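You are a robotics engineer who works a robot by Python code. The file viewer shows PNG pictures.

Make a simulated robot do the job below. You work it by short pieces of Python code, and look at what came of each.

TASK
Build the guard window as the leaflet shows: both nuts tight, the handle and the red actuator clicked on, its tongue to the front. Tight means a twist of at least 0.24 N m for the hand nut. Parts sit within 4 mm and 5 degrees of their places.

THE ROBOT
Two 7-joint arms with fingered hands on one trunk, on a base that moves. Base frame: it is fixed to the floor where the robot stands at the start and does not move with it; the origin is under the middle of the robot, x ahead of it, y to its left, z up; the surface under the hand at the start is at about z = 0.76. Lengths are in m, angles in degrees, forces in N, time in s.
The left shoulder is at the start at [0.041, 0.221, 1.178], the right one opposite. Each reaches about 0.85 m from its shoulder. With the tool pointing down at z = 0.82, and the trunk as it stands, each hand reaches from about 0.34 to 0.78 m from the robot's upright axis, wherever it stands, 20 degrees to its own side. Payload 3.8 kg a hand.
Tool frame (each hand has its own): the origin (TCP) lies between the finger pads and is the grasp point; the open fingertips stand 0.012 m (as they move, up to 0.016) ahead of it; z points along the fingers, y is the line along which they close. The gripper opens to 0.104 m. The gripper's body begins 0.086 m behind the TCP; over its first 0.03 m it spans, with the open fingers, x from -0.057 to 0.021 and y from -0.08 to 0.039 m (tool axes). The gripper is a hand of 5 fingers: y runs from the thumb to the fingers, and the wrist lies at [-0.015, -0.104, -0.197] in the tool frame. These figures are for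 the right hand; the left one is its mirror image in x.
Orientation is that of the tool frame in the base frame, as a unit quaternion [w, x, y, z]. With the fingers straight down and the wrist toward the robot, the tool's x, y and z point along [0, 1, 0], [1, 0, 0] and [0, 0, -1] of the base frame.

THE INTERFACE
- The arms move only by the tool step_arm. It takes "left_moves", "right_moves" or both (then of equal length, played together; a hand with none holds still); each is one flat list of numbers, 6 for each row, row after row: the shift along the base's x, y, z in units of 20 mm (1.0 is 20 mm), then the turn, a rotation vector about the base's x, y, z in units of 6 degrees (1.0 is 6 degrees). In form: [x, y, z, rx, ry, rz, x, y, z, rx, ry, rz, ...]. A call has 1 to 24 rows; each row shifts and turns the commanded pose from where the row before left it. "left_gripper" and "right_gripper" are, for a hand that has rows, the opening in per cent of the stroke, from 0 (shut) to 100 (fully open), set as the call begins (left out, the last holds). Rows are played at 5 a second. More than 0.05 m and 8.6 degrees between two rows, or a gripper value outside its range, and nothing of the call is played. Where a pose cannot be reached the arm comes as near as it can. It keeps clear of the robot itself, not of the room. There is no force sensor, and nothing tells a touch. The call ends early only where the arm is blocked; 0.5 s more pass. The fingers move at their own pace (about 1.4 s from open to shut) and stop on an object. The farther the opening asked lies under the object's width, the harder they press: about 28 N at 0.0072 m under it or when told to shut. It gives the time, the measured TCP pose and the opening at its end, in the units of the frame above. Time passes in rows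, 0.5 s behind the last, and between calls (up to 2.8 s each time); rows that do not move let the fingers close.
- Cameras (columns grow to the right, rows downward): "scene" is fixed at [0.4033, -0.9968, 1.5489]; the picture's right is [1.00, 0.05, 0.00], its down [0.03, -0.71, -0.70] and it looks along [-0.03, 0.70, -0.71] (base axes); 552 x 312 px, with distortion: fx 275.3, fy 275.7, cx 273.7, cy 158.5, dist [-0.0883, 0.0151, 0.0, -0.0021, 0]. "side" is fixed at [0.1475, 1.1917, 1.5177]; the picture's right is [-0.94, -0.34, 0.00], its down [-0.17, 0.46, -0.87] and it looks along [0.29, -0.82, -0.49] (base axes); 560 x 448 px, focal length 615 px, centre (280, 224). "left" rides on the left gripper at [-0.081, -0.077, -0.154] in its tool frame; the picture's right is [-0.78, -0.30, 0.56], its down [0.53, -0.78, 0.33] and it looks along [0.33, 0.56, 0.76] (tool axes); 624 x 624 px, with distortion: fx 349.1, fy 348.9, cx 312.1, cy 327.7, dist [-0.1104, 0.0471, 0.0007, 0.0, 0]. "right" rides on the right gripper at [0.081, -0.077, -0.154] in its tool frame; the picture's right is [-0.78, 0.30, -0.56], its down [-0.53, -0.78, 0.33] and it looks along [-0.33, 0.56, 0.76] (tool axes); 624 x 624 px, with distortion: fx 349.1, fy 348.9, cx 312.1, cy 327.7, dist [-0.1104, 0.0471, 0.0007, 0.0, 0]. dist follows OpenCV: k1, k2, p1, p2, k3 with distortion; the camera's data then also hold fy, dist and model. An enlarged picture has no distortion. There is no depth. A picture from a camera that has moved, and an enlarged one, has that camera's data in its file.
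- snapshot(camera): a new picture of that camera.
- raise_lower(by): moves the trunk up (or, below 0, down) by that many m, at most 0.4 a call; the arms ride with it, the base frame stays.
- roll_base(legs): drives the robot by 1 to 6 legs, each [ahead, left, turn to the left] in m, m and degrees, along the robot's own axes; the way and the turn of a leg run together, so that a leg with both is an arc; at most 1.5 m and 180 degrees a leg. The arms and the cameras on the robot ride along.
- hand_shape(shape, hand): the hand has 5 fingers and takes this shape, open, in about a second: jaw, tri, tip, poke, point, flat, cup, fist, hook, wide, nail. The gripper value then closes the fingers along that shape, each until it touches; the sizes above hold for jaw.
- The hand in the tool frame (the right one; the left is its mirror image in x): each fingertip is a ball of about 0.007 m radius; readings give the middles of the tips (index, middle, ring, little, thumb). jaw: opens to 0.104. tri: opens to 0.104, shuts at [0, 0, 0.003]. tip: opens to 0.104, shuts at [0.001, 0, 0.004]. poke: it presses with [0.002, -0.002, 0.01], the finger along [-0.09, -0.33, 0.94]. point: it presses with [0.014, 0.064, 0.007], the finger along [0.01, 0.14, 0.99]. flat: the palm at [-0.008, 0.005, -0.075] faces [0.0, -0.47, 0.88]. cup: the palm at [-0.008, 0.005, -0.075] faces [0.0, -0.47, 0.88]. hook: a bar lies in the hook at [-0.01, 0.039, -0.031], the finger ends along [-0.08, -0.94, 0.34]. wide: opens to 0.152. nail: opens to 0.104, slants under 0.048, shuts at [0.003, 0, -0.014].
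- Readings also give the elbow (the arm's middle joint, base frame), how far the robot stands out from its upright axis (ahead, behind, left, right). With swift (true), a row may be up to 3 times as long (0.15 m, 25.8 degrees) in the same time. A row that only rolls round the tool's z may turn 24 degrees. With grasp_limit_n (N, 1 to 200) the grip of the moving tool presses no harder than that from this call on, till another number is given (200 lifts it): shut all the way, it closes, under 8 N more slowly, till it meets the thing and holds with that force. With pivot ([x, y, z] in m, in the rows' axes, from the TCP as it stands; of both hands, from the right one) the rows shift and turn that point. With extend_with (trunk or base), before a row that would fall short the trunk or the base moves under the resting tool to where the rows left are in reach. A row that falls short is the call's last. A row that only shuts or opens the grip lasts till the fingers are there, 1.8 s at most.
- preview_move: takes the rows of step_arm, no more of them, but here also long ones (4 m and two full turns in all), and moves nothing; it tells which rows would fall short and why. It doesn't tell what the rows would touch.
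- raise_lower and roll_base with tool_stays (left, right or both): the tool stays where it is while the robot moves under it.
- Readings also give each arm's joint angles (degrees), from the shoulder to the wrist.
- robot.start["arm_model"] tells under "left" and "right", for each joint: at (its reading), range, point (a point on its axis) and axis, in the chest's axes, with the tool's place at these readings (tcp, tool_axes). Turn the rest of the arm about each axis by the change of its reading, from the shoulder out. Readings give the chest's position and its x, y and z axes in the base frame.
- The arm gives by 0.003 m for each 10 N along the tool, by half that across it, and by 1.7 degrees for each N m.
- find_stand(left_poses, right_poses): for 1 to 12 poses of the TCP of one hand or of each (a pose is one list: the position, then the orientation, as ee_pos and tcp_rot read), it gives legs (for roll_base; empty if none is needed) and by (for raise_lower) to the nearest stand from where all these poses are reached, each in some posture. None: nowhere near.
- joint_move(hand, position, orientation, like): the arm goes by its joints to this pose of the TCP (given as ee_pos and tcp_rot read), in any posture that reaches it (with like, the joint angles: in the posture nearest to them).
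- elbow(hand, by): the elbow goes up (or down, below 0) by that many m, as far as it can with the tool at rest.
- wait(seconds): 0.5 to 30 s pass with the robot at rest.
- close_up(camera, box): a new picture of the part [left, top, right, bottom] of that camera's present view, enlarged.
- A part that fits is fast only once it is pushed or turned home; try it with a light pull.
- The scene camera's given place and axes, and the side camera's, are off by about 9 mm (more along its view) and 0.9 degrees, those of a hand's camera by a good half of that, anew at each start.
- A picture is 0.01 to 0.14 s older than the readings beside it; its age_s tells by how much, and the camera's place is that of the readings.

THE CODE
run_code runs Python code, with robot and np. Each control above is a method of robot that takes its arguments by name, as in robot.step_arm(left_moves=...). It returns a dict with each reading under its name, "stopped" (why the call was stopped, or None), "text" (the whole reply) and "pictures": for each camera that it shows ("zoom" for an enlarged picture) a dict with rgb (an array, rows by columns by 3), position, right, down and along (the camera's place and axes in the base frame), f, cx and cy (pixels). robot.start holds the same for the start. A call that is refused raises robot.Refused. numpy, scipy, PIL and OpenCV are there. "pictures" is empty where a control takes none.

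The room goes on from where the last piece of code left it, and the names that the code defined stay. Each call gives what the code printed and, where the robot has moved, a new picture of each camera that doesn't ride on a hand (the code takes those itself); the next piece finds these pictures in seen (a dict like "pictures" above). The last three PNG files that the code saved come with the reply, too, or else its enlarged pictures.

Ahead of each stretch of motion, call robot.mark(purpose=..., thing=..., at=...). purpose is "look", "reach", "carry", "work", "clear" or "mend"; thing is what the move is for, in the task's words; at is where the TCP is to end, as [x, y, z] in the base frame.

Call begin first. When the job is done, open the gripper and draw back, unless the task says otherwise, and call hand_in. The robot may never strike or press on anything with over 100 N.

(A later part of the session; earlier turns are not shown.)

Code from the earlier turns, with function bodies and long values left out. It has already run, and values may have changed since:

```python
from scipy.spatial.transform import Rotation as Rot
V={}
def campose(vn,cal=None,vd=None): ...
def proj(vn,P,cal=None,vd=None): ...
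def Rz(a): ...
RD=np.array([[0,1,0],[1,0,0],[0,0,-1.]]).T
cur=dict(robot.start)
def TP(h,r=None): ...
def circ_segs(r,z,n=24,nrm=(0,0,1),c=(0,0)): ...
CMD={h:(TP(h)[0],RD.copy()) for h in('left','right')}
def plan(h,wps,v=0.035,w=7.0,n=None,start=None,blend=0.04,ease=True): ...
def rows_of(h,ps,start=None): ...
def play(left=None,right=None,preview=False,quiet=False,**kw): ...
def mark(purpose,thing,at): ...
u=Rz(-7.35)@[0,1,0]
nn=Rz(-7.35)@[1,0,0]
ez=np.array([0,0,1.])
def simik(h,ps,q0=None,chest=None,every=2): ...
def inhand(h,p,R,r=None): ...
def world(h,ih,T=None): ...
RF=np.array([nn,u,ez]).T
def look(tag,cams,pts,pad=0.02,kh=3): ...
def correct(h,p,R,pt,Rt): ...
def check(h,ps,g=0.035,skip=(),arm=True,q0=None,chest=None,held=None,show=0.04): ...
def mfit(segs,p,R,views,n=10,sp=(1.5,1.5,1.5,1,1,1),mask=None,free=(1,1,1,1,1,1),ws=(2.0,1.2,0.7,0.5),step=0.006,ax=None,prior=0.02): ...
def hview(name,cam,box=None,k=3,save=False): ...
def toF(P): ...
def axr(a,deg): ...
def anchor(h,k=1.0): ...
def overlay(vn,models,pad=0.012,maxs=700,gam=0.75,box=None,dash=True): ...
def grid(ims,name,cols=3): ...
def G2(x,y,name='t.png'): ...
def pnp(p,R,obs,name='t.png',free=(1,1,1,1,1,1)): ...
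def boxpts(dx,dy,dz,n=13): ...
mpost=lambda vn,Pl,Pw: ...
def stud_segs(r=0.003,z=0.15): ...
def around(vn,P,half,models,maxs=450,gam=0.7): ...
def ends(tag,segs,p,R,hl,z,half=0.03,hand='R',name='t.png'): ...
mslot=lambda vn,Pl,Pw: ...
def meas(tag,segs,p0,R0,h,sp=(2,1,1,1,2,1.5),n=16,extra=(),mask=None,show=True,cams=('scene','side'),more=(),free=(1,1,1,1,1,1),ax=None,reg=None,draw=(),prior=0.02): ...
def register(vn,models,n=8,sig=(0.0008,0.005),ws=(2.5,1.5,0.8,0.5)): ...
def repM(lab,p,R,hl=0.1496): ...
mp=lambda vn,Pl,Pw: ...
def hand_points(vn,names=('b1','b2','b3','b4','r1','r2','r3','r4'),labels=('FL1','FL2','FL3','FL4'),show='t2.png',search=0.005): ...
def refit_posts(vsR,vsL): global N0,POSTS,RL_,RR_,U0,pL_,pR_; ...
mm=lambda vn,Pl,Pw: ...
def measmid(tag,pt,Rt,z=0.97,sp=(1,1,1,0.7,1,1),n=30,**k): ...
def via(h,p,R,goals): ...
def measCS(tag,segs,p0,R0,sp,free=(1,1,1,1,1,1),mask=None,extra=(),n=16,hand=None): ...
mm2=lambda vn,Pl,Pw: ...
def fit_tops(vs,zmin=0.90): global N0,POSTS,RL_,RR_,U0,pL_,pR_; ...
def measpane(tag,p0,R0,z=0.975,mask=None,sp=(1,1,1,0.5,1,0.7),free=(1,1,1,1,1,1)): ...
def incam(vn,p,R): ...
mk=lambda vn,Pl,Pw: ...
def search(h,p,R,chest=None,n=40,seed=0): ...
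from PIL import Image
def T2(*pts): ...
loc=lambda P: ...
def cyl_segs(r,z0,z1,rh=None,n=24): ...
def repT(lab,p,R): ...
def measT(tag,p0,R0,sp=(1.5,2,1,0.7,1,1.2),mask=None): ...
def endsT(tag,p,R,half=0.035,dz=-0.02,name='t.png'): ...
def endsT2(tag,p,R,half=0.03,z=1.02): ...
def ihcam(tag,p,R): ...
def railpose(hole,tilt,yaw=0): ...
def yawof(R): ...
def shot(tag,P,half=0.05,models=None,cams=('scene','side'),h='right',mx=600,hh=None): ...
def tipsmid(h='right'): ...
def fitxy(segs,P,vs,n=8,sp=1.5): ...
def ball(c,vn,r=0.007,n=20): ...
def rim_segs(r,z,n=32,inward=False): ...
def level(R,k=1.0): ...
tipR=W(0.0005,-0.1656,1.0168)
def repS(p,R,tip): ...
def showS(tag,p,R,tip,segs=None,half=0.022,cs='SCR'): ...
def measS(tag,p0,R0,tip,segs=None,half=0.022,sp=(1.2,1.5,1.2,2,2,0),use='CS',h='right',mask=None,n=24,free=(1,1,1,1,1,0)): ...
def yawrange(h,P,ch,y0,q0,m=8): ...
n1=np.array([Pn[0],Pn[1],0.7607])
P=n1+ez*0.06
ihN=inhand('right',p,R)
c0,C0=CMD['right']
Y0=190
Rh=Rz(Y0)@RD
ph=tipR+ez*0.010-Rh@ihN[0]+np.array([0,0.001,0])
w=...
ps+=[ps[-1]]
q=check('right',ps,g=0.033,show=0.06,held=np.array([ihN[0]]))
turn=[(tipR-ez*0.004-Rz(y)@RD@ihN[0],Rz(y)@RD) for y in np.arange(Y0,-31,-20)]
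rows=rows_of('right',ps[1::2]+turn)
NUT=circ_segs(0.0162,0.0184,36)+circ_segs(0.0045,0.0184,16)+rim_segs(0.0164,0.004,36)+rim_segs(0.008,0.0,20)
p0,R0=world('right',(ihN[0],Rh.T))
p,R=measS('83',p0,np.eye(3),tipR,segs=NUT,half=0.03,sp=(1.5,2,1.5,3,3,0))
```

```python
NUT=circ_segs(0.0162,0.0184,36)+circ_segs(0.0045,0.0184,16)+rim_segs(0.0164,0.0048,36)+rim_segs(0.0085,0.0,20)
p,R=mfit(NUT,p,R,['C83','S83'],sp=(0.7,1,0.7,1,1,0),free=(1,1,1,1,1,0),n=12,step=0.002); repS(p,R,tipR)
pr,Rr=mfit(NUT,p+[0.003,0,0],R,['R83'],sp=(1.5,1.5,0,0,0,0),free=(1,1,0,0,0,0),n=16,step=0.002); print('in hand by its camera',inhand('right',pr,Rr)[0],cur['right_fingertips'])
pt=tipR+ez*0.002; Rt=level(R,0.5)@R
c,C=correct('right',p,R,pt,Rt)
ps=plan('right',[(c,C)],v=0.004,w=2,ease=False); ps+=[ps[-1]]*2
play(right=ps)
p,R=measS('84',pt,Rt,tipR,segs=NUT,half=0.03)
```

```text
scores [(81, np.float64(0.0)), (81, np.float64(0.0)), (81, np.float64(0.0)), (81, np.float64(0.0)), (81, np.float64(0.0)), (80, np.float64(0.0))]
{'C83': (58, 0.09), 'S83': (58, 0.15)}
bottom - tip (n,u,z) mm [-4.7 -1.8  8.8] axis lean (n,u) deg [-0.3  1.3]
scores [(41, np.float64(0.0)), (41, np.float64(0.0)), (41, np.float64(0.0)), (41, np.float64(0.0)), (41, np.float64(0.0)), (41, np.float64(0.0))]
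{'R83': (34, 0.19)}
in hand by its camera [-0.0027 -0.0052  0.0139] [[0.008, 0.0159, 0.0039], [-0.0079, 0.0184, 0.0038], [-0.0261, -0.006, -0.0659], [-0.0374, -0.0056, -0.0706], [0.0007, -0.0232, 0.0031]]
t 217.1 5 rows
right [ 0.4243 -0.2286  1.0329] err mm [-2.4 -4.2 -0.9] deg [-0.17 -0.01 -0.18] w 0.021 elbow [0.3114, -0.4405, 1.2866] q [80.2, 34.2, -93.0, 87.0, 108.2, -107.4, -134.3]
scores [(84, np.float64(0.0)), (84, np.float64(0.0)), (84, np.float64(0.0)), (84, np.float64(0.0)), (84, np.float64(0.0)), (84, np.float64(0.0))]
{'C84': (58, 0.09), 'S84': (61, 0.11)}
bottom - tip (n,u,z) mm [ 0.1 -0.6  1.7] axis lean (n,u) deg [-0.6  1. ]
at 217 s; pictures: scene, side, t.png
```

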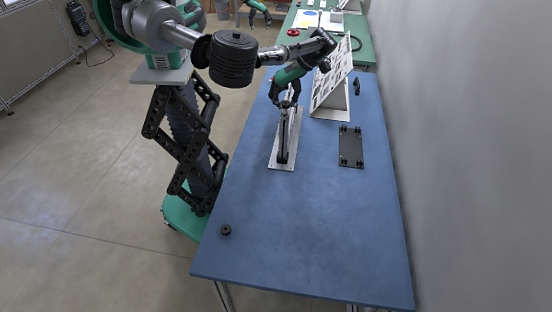

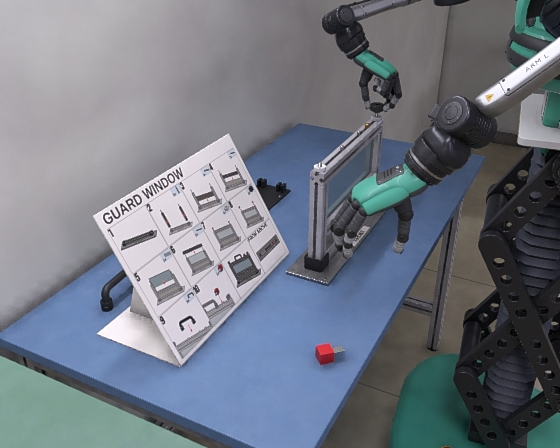

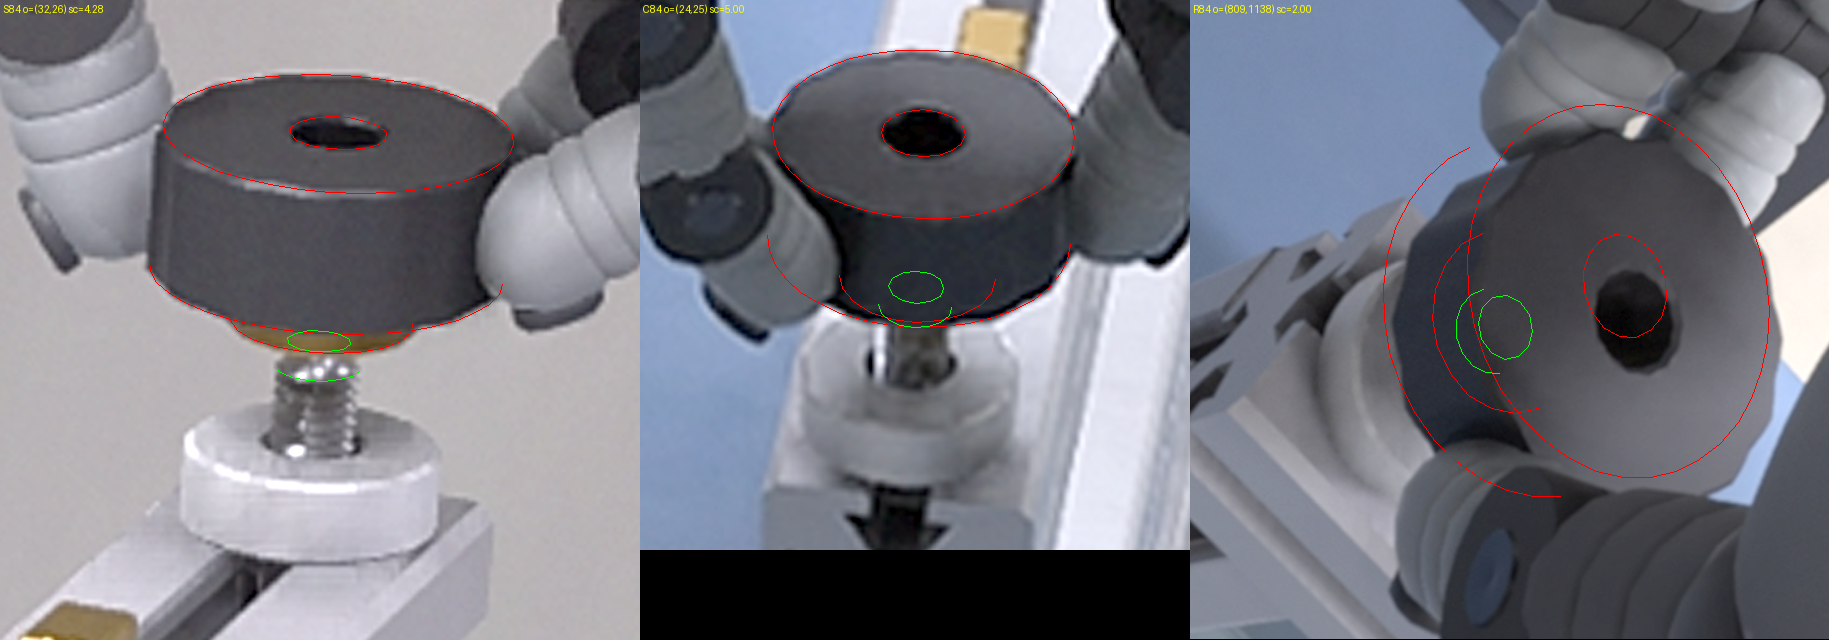

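```python
c0,C0=CMD['right']; d=u*0.0005
play(right=[(c0+d+ez*z,C0) for z in (-0.001,-0.0025,-0.004,-0.0055,-0.0055)])
p,R=measS('85',p+d+ez*(-0.004),R,tipR,segs=NUT,half=0.03)
```

```text
t 218.5 5 rows
right [ 0.4244 -0.2275  1.0256] err mm [-2.4 -3.5 -2.7] deg [-0.02  0.16 -0.18] w 0.0202 elbow [0.3125, -0.4403, 1.2894] q [81.1, 33.9, -94.7, 86.7, 108.9, -106.2, -134.9]
scores [(79, np.float64(0.0)), (79, np.float64(0.0)), (79, np.float64(0.0)), (79, np.float64(0.0)), (79, np.float64(0.0)), (79, np.float64(0.0))]
{'C85': (55, 0.1), 'S85': (59, 0.16)}
bottom - tip (n,u,z) mm [ 0.2  0.1 -4.5] axis lean (n,u) deg [-0.1 -0.2]
at 219 s; pictures: scene, side, t.png
```

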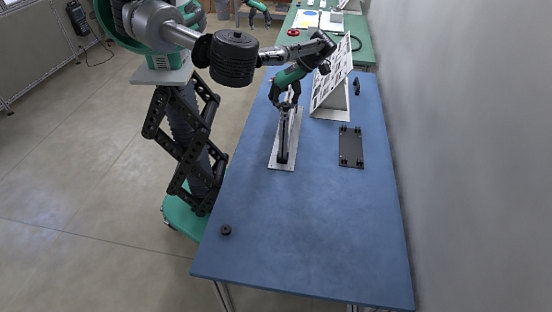

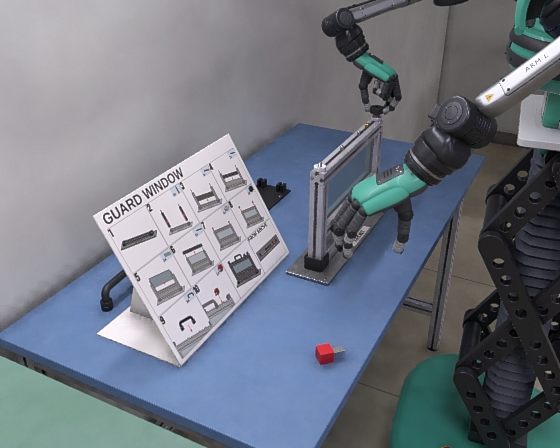

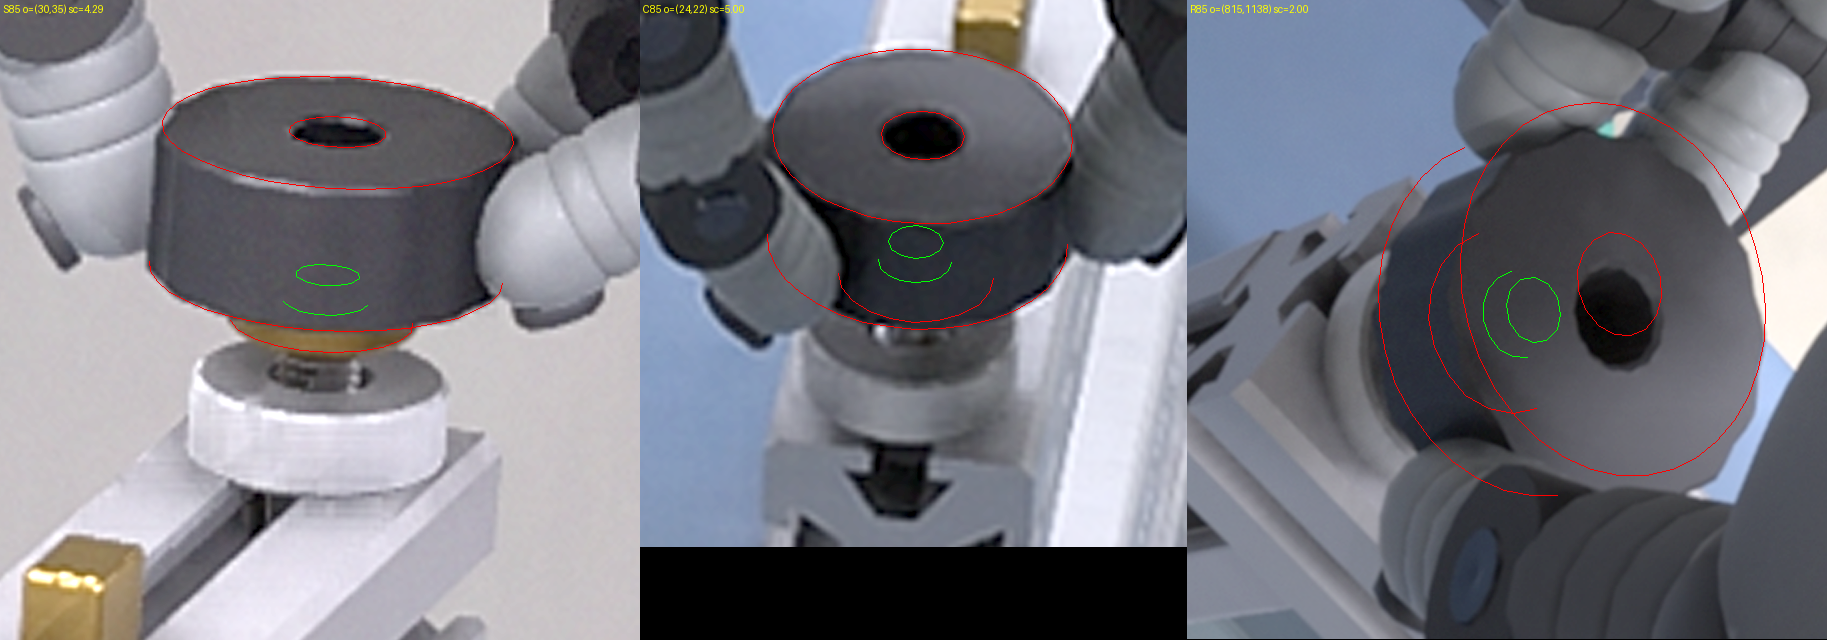

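```python
c0,C0=CMD['right']
play(right=[(c0+ez*z,C0) for z in (-0.0015,-0.003,-0.003)])
p,R=measS('86',p+ez*(-0.0015),R,tipR,segs=NUT,half=0.03); print(cur['right_fingertips'])
```

```text
t 219.3 3 rows
right [ 0.4245 -0.2273  1.0252] err mm [-2.3 -3.3 -0.1] deg [-0.09  0.08 -0.18] w 0.0192 elbow [0.3126, -0.4385, 1.2865] q [80.9, 33.9, -94.7, 86.6, 108.7, -106.1, -135.0]
scores [(77, np.float64(0.0)), (77, np.float64(0.0)), (77, np.float64(0.0)), (77, np.float64(0.0)), (77, np.float64(0.0)), (77, np.float64(0.0))]
{'C86': (55, 0.11), 'S86': (58, 0.14)}
bottom - tip (n,u,z) mm [ 0.3  0.2 -4.4] axis lean (n,u) deg [ 0.  -0.3]
[[0.0091, 0.0143, 0.0045], [-0.0064, 0.0164, 0.0036], [-0.0261, -0.006, -0.0659], [-0.0374, -0.0056, -0.0706], [0.0004, -0.023, 0.0027]]
at 219 s; pictures: scene, side, t.png
```

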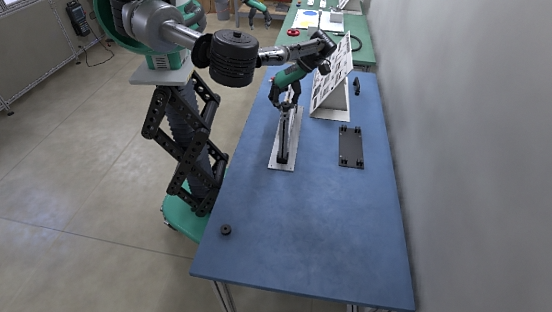

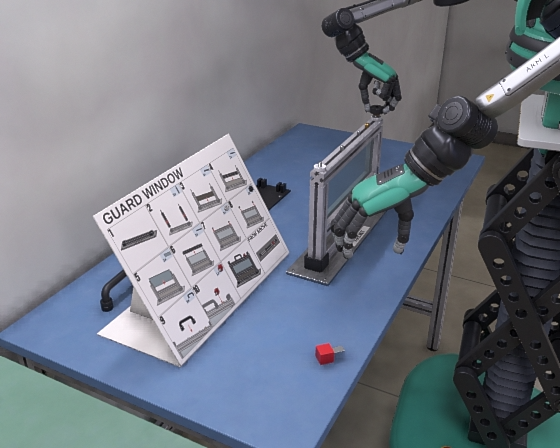

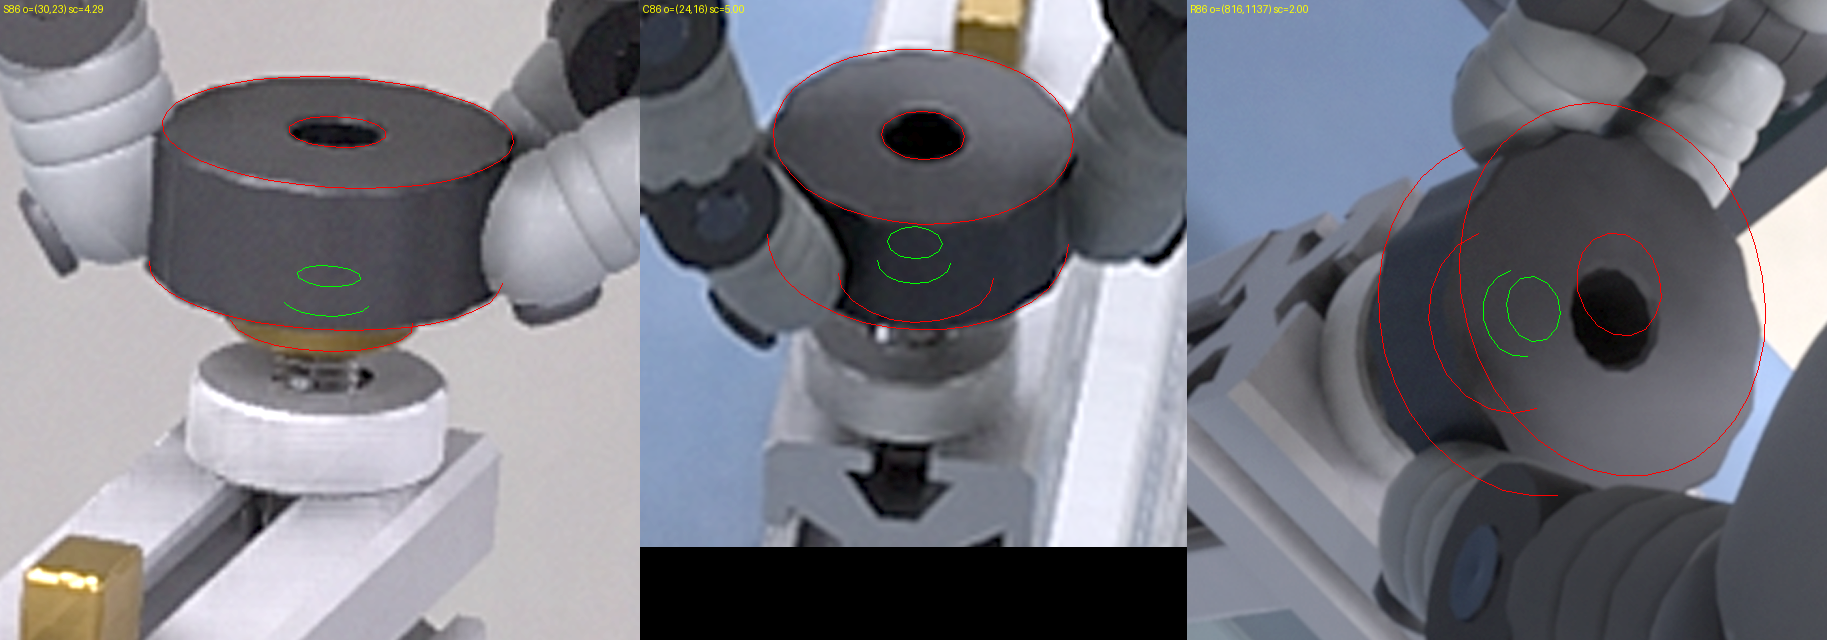

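```python
PIV={'right':np.array([-0.002,-0.0032,0.0])}
def stroke(h,dyaw,dz,step=10,start=None,shift=np.zeros(3),ease=True):
    c0,C0=start or CMD[h]; ax=c0+C0@PIV[h]; n=int(np.ceil(abs(dyaw)/step+(1 if ease else 0))); wt=np.ones(n)
    if ease and n>2: wt[0]=0.5; wt[-1]=0.5
    out=[]
    for t in np.cumsum(wt)/wt.sum():
        C=Rz(dyaw*t)@C0; out.append((ax+ez*dz*t+shift*t-C@PIV[h],C))
    return out
mark('work','hand nut',TP('right')[0])
ps=stroke('right',-200,-0.0002,step=10)
try:
    play(right=ps)
except robot.Refused as e: print('refused',e)
p,R=measS('87',p+ez*(-0.0007),R,tipR,segs=NUT,half=0.03); print(cur['right_fingertips'],yawof(TP('right')[1]))
```

```text
t 224.0 21 rows
right [ 0.4313 -0.2247  1.0254] err mm [-1.8 -4.7  0.3] deg [ 0.24 -0.05  0.02] w 0.0205 elbow [0.2291, -0.5306, 1.2657] q [68.7, 57.0, -90.5, 133.2, 31.2, -84.4, 90.8]
scores [(71, np.float64(0.0)), (67, np.float64(0.4)), (67, np.float64(0.5)), (59, np.float64(0.4)), (55, np.float64(9.6)), (55, np.float64(2.0))]
{'C87': (46, 0.08), 'S87': (55, 0.16)}
bottom - tip (n,u,z) mm [ 3.4 -3.7 -4.9] axis lean (n,u) deg [ 0.4 -1. ]
[[0.0106, 0.0139, 0.0037], [-0.0097, 0.0197, 0.0038], [-0.0261, -0.006, -0.0659], [-0.0374, -0.0056, -0.0706], [-0.0011, -0.0213, 0.0011]] -9.978247536063268
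at 224 s; pictures: scene, side, t.png
```

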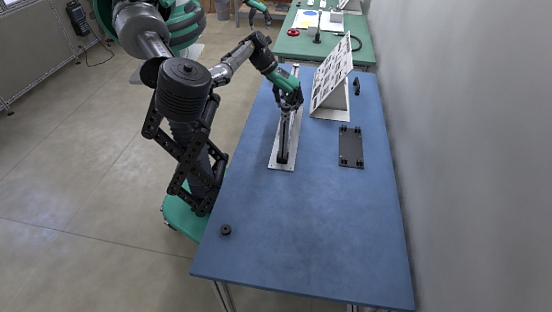

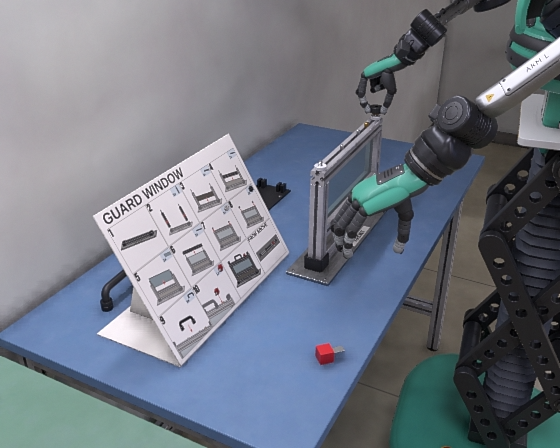

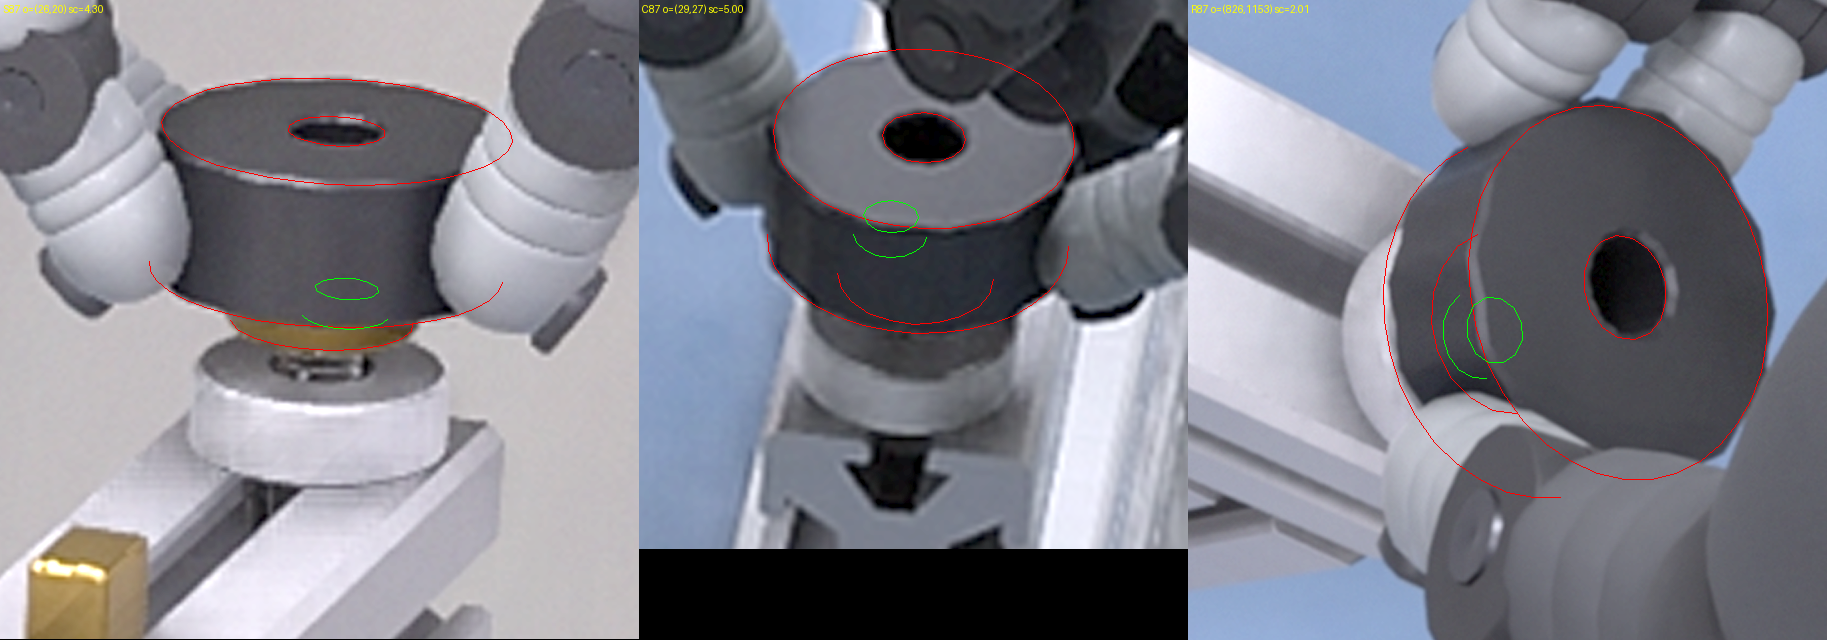

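```python
c0,C0=CMD['right']
PIV['right']=np.array([-0.004,-0.002,0])
c1=c0-(nn*0.0031-u*0.0039)+ez*0.0015
AX={'right':c1+C0@PIV['right']}; print(AX)
play(right=[((c0+c1)/2,C0),(c1,C0),(c1,C0)],right_gripper=46,quiet=True)
ps=stroke('right',215,0,step=20)
try:
    play(right=ps)
except robot.Refused as e: print('refused',e)
p,R=measS('88',tipR+ez*(-0.005),np.eye(3),tipR,segs=NUT,half=0.04); print(cur['right_fingertips'],yawof(TP('right')[1]),cur["right joints allow a turn about the tool's z of"])
```

```text
{'right': array([ 0.4278, -0.2193,  1.0267])}
t 228.0 12 rows
right [ 0.4247 -0.2289  1.0265] err mm [-3.  -5.1 -0.1] deg [0.24 0.05 0.32] w 0.0479 elbow [0.3212, -0.4264, 1.3023] q [84.6, 31.1, -100.2, 87.9, 105.7, -107.5, -147.1]
scores [(99, np.float64(0.0)), (99, np.float64(0.0)), (99, np.float64(0.0)), (99, np.float64(0.0)), (99, np.float64(0.0)), (99, np.float64(0.0))]
{'C88': (72, 0.1), 'S88': (77, 0.09)}
bottom - tip (n,u,z) mm [-0.3 -1.1 -5.1] axis lean (n,u) deg [-0.  -0.7]
[[0.0089, 0.0307, 0.0037], [-0.0089, 0.0318, 0.0033], [-0.0247, -0.007, -0.0559], [-0.0364, -0.0082, -0.0615], [-0.0003, -0.0318, 0.0026]] -154.67965448048648 [300.0, -30.0]
at 228 s; pictures: scene, side, t.png
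```

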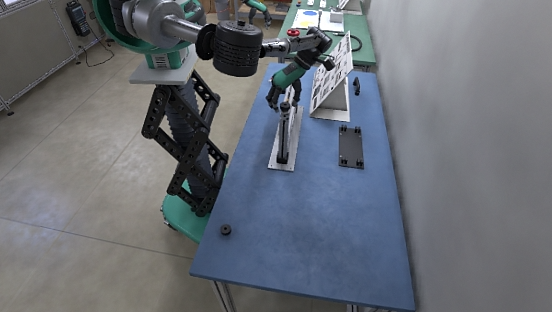

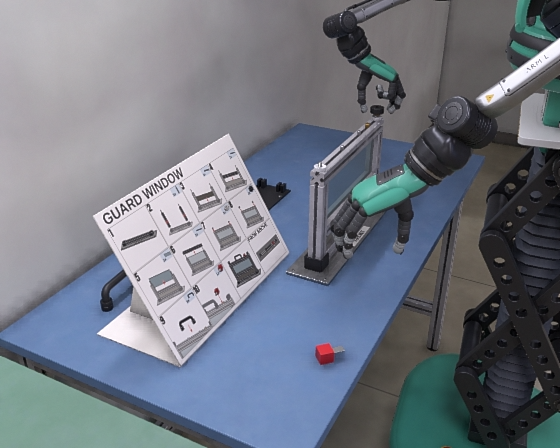

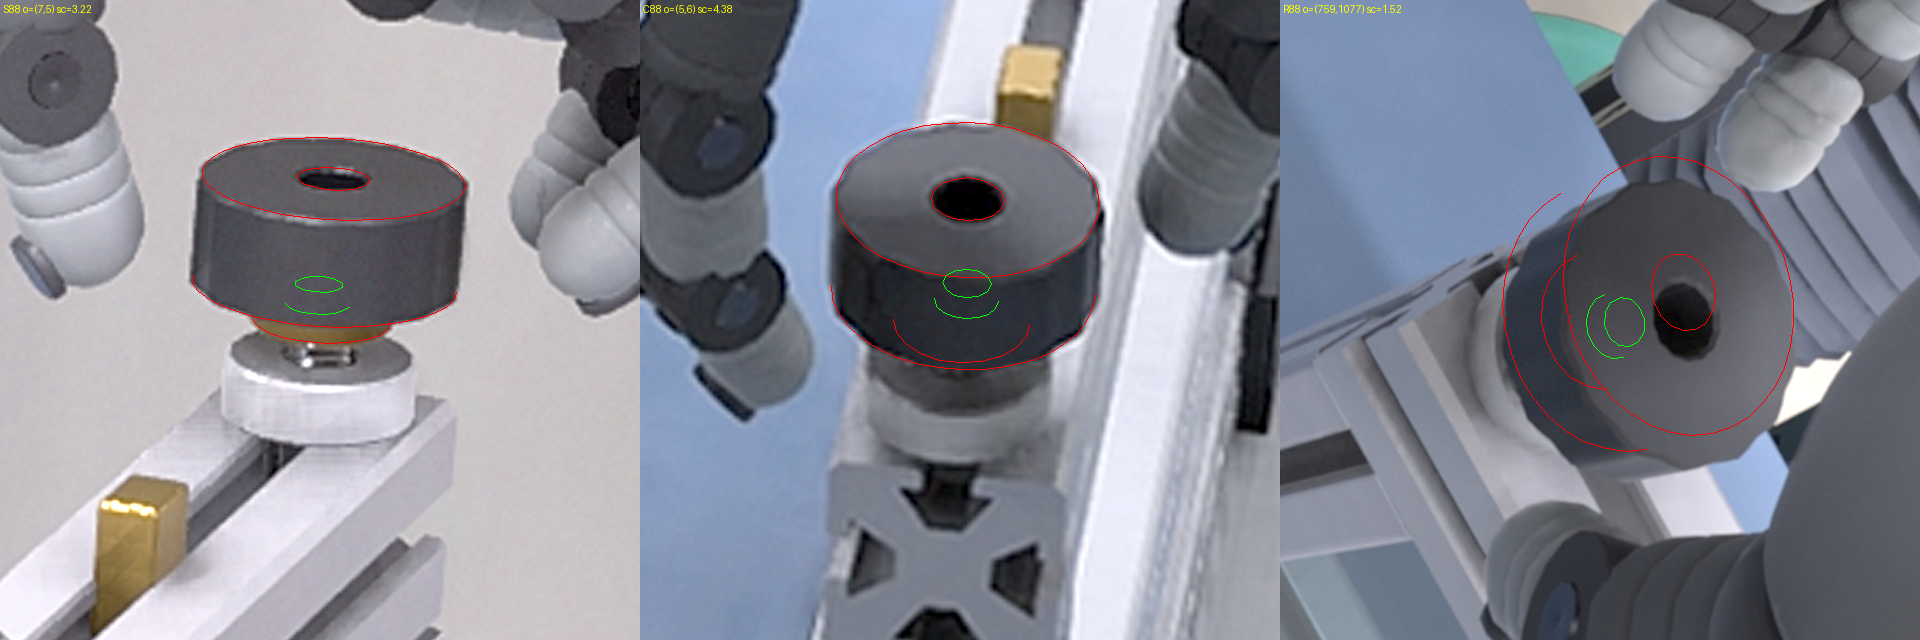

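```python
def nutm(tag,tip,z,show=True,h='right',use='CS'):
    vs=look(tag,('side','scene'),[tip,tip-ez*0.03],0.04); hn=h[0].upper()+tag; hview(hn,h,[-30,-30,654,654],k=3)
    import io,contextlib
    with contextlib.redirect_stdout(io.StringIO()):
        p,R=mfit(NUT,tip+ez*z,np.eye(3),[c+tag for c in use],sp=(2,2,0.8,0,0,0),free=(1,1,1,0,0,0),n=24,step=0.002)
    print(tag,'yaw %.1f'%yawof(TP(h)[1]),'nut - tip',(RF.T@(p-tip)*1e3).round(1),'w',cur[h+'_gripper_width'],'tips',(np.array(cur[h+'_fingertips'])[[0,1,4]]*1e3).round(1).tolist())
    return [around(c+tag,p+ez*0.005,0.032,[(NUT,p,R)],maxs=480) for c in 'SC'+hn[0]]
ps=stroke('right',-245,-0.00085,step=15)
print(robot.preview_move(right_moves=rows_of('right',ps))['text'])
c0,C0=CMD['right']
play(right=[(c0,C0)],right_gripper=0,quiet=True)
ims=nutm('89',tipR,-0.0051)
play(right=ps)
ims+=nutm('90',tipR,-0.006); grid(ims,'t.png',3)
```

```text
every row is in reach
right fingertips at the last pose, as now bent (base frame): [[0.46, -0.234, 1.021], [0.449, -0.248, 1.021], [0.41, -0.236, 1.081], [0.402, -0.243, 1.088], [0.406, -0.201, 1.022]]
89 yaw -154.8 nut - tip [-0.8 -0.5 -5.2] w 0.0257 tips [[9.0, 17.2, 4.1], [-8.0, 19.6, 4.5], [0.9, -21.9, 3.0]]
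t 233.6 18 rows
right [ 0.4305 -0.2211  1.0259] err mm [-1.4 -3.5  0.1] deg [ 0.16 -0.1   0.16] w 0.0207 elbow [0.2715, -0.4876, 1.2523] q [69.8, 44.7, -90.5, 126.3, 37.4, -106.1, 118.4]
90 yaw -39.8 nut - tip [-1.9  6.9 -3.9] w 0.0207 tips [[9.3, 15.7, 4.1], [-10.1, 18.9, 3.6], [1.0, -21.6, 2.6]]
at 234 s; pictures: scene, side, t.png
```

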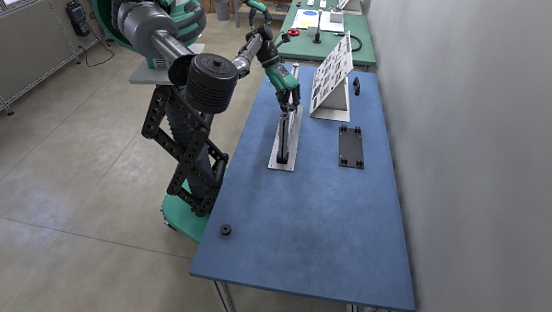

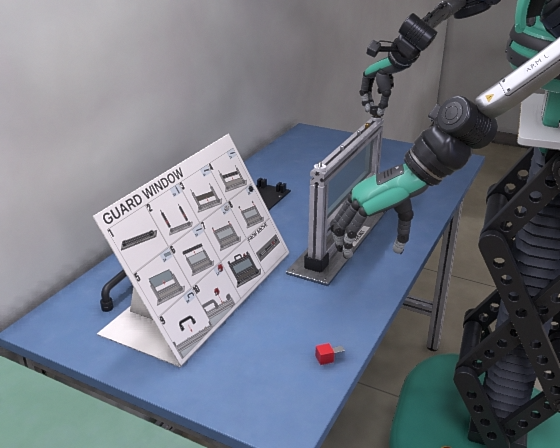

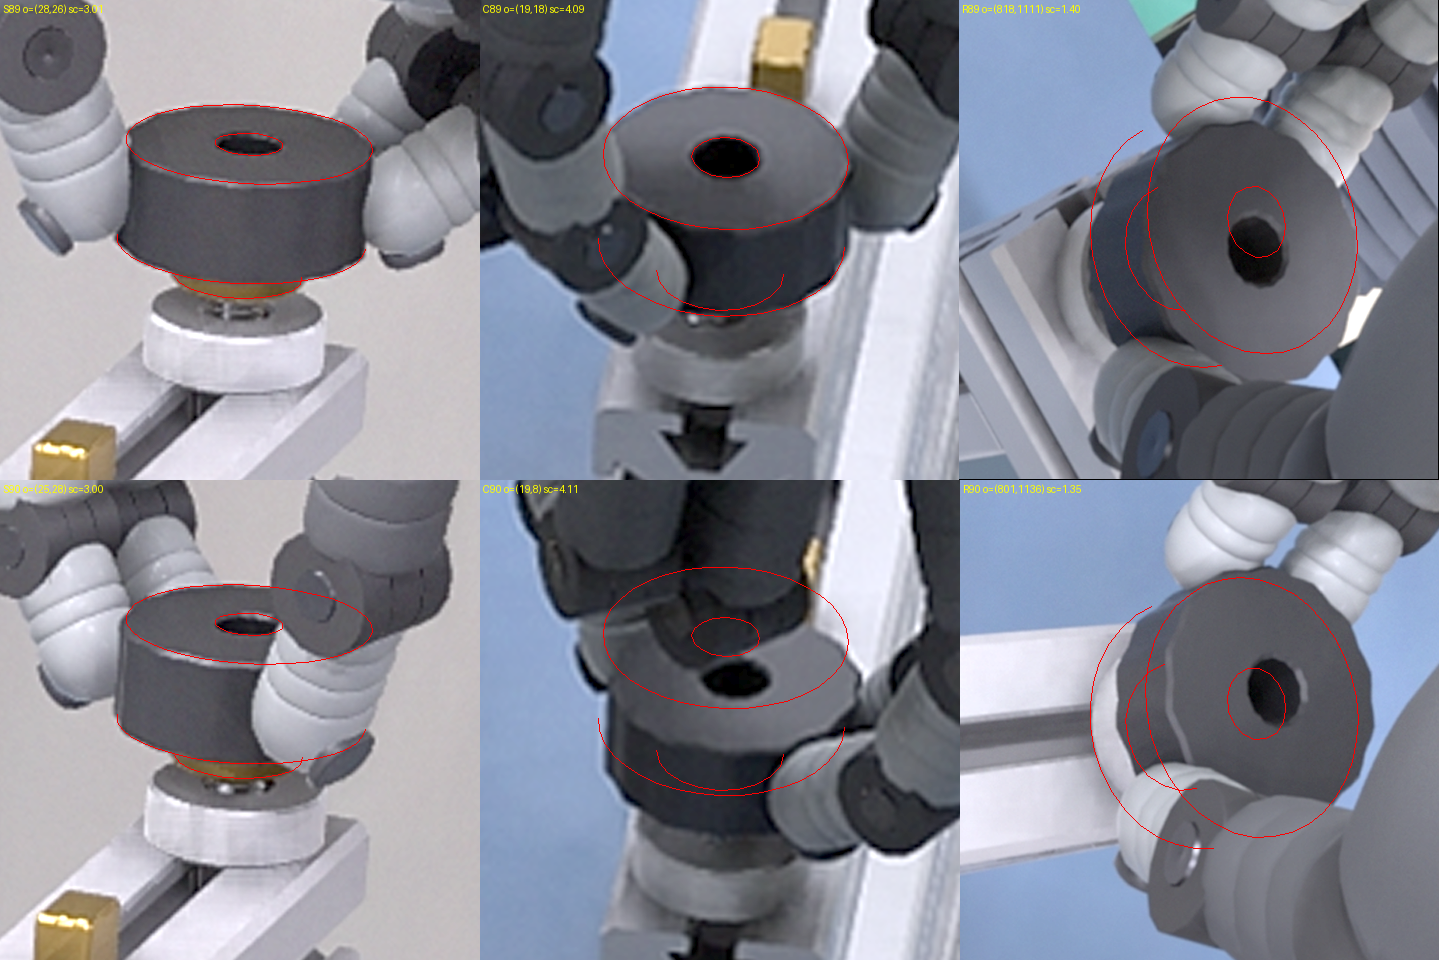

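```python
def cycle(h,ang=245,step=15,back=20,dz=None,g=46):
    c=CMD[h]; ps=[c,c]+stroke(h,ang,0,step=back)
    r=play(**{h:ps,h+'_gripper':g},quiet=True)
    if r['stopped']: return r
    c=CMD[h]; ps=[c,c,c]+stroke(h,-ang,-0.00125*ang/360 if dz is None else dz,step=step)
    return play(**{h:ps,h+'_gripper':0})
def nutS(tag,tip,z,h='right'):
    vs=look(tag,('side','scene'),[tip,tip-ez*0.03],0.04); hn=h[0].upper()+tag; hview(hn,h,[-30,-30,654,654],k=3)
    print(tag,'yaw %.1f'%yawof(TP(h)[1]),'w',cur[h+'_gripper_width'],'tips',(np.array(cur[h+'_fingertips'])[[0,1,4]]*1e3).round(1).tolist())
    return [around(c+tag,tip+ez*(z+0.005),0.032,[(NUT,tip+ez*z,np.eye(3))],maxs=420) for c in 'SC'+hn[0]]
ims=[]
for i in range(3):
    r=cycle('right'); ims+=nutS('9%d'%(i+1),tipR,-0.0061-0.00085*(i+1))
    if r['stopped']: break
grid(ims,'t.png',3)
```

```text
t 243.8 21 rows
right [ 0.4311 -0.2213  1.0242] err mm [-0.8 -3.7 -0.7] deg [-0.04 -0.19  0.31] w 0.0205 elbow [0.2807, -0.4841, 1.2731] q [76.6, 44.1, -97.4, 126.1, 40.9, -103.3, 121.8]
91 yaw -39.7 w 0.0205 tips [[8.6, 12.8, 3.2], [-9.9, 17.1, 3.3], [-1.4, -21.5, 3.3]]
t 254.1 21 rows
right [ 0.4304 -0.2208  1.022 ] err mm [-1.5 -3.2 -2.1] deg [0.07 0.11 0.05] w 0.0216 elbow [0.2886, -0.48, 1.2931] q [81.8, 43.4, -102.7, 125.8, 43.9, -100.7, 124.5]
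92 yaw -39.9 w 0.0216 tips [[8.2, 14.1, 3.0], [-10.1, 19.2, 3.1], [-1.0, -20.9, 1.9]]
t 264.4 21 rows
right [ 0.4305 -0.2206  1.0207] err mm [-1.4 -3.  -2.5] deg [-0.19 -0.14  0.57] w 0.0206 elbow [0.2875, -0.4771, 1.2949] q [82.4, 43.1, -104.1, 125.8, 43.5, -100.2, 125.0]
93 yaw -39.4 w 0.0206 tips [[8.3, 14.8, 3.0], [-8.8, 18.9, 2.8], [0.7, -21.1, 3.1]]
at 264 s; pictures: scene, side, t.png
```

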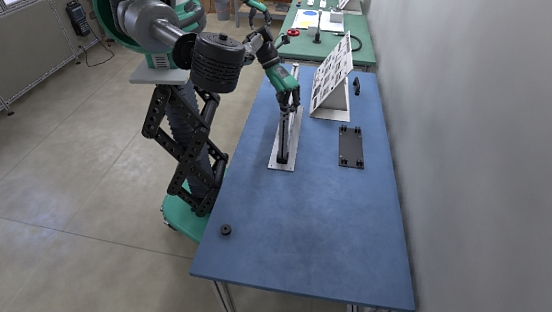

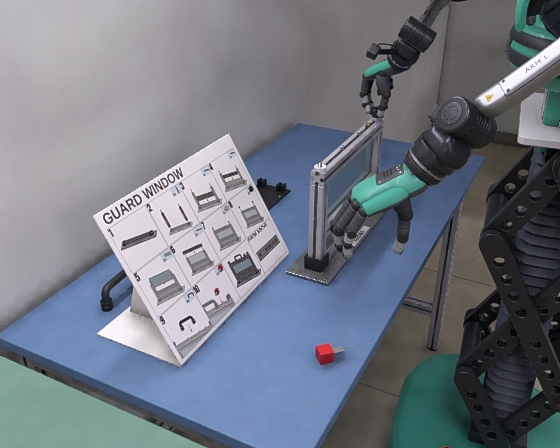

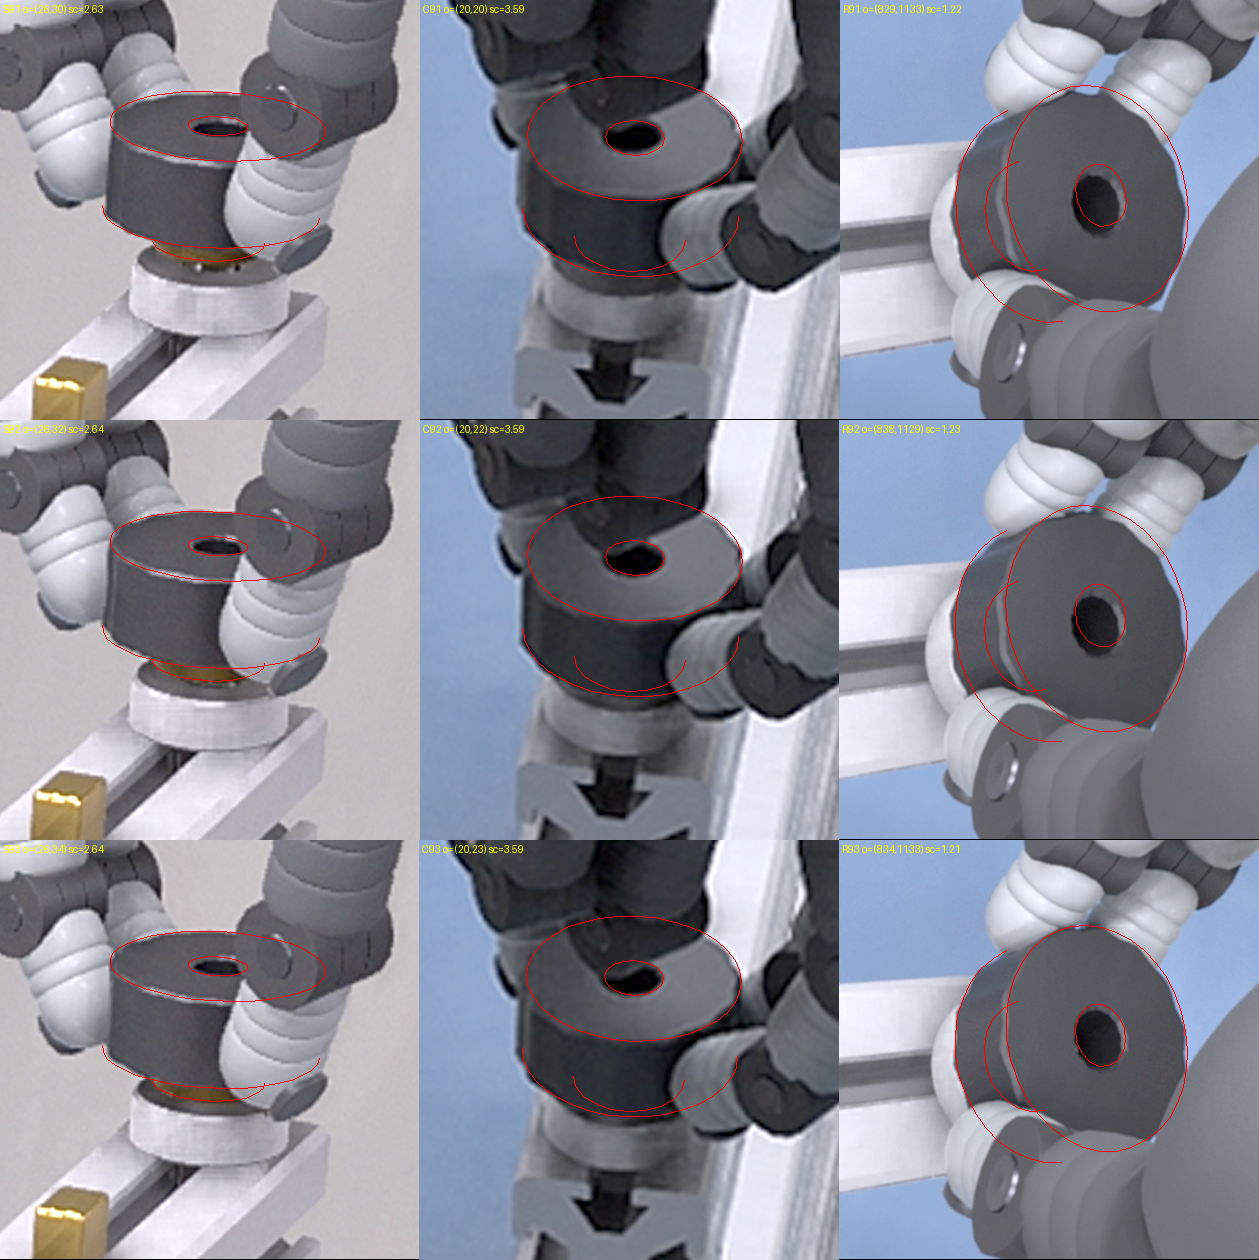

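```python
c=CMD['right']; play(right=[c,c]+stroke('right',245,0.0005,step=20),right_gripper=46)
ims=nutm('94',tipR,-0.0087)
SPT=circ_segs(0.0117,0.0078,32)+rim_segs(0.012,0.0003)
psp,_=mfit(SPT,tipR+ez*(-0.0177),np.eye(3),['S94','C94'],sp=(1,1,0.5,0,0,0),free=(1,1,1,0,0,0),n=12,step=0.002,mask=lambda vn,Pl,Pw:(Pw-campose(vn)[0])[:2]@Pl[:2]>0); repS(psp,np.eye(3),tipR)
grid([around('S94',tipR+ez*(-0.007),0.022,[(SPT,psp,np.eye(3))],maxs=700)]+ims[1:],'t.png',3)
```

```text
t 269.5 16 rows
right [ 0.4265 -0.2267  1.0201] err mm [-1.2 -2.9 -3.6] deg [-0.02  0.07  0.42] w 0.0475 elbow [0.3271, -0.4167, 1.3305] q [91.7, 28.5, -111.2, 87.1, 112.0, -101.0, -149.5]
94 yaw -154.6 nut - tip [-0.2  0.7 -8.6] w 0.0475 tips [[9.0, 30.9, 3.8], [-8.4, 31.5, 4.4], [-0.2, -31.9, 2.6]]
scores [(40, np.float64(0.0)), (40, np.float64(0.0)), (40, np.float64(0.0)), (40, np.float64(0.0)), (40, np.float64(0.0)), (40, np.float64(0.0))]
{'S94': (30, 0.06), 'C94': (29, 0.2)}
bottom - tip (n,u,z) mm [ -0.4   0.7 -17.6] axis lean (n,u) deg [0. 0.]
at 269 s; pictures: scene, side, t.png
```

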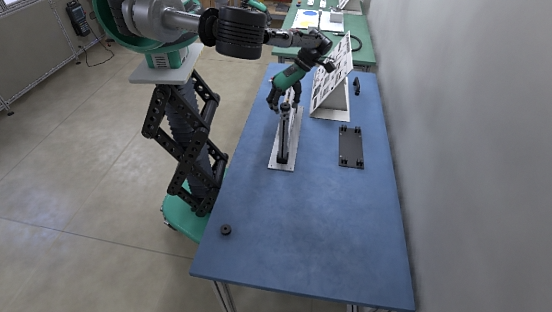

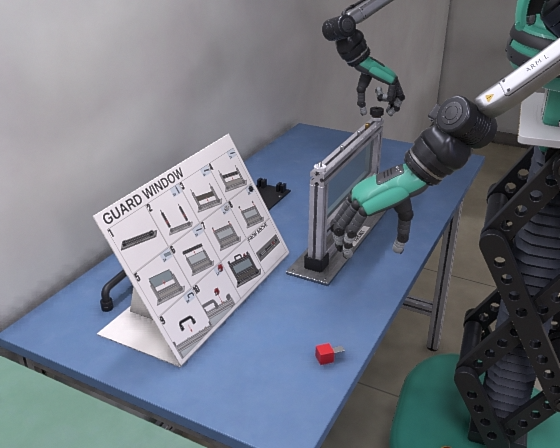

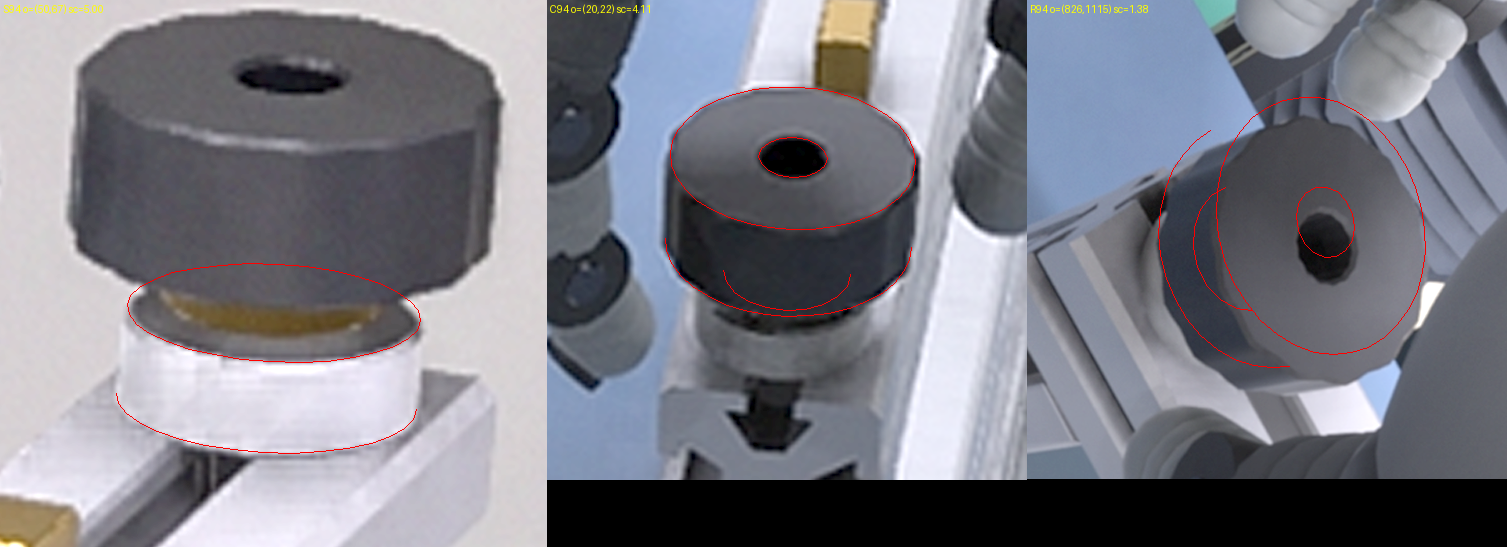

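```python
import cv2,io,contextlib
from scipy.ndimage import map_coordinates,gaussian_filter
def flute(vn,h,tip,z):
    """polar strip of the nut's top rim in the hand's own axes"""
    tp,tR=TP(h); P0=tp+tR@PIV[h]; P0[2]=tip[2]+z
    with contextlib.redirect_stdout(io.StringIO()):
        p,_=mfit(circ_segs(0.0162,0.0184,36)+circ_segs(0.0045,0.0184,16),P0,np.eye(3),[vn],sp=(2,2,0,0,0,0),free=(1,1,0,0,0,0),n=24,step=0.002)
    y=np.radians(yawof(tR)); th=np.radians(np.arange(0,360,0.25)); rr=np.linspace(0.014,0.0185,90)
    X=p+ez*0.0184+np.stack([np.outer(rr,np.cos(th+y)),np.outer(rr,np.sin(th+y)),np.zeros((len(rr),len(th)))],-1)
    uv=proj(vn,X.reshape(-1,3)).reshape(len(rr),len(th),2)
    S=np.stack([map_coordinates(V[vn]['rgb'][...,c].astype(float),[uv[...,1],uv[...,0]],order=1) for c in range(3)],-1)
    G=gaussian_filter(np.log(S.mean(-1)+8),(1.5,4)); D=np.abs(np.gradient(G,axis=0)); k=D[10:-10].argmax(0)+10; re=rr[k]*1e3
    base=gaussian_filter(re,60,mode='wrap'); e=re-base; ok=np.abs(e)<0.45
    cc=(e*ok*np.exp(1j*12*th)).sum()/ok.sum()*2
    im=Image.fromarray((255*(S/255)**0.6).astype(np.uint8)[::-1]).resize((1440,150))
    return np.degrees(np.angle(cc))/12,abs(cc),im
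c=CMD['right']; c=(c[0]+ez*0.002,c[1])
play(right=[c,c,c],right_gripper=0,quiet=True)
hview('R95','right',[-30,-30,654,654],k=3); f0=flute('R95','right',tipR,-0.0086); print(f0[:2])
play(right=stroke('right',-245,-0.00085,step=15))
ims=nutS('96',tipR,-0.00945); f1=flute('R96','right',tipR,-0.00945); print(f1[:2])
grid(ims+[f0[2]]+[Image.new('RGB',(1,1))]*2+[f1[2]],'t.png',3)
```

```text
(np.float64(2.4161181557001767), np.float64(0.12797698113005226))
t 274.6 18 rows
right [ 0.4304 -0.2209  1.0211] err mm [-1.5 -3.3 -3.8] deg [0.12 0.01 0.57] w 0.0209 elbow [0.2888, -0.4839, 1.2927] q [81.9, 43.4, -103.1, 126.0, 43.6, -100.4, 124.6]
96 yaw -39.4 w 0.0209 tips [[9.5, 15.0, 4.6], [-9.8, 18.9, 2.9], [-0.2, -21.1, 3.2]]
(np.float64(-7.6646570948454995), np.float64(0.024788576059989006))
at 275 s; pictures: scene, side, t.png
```

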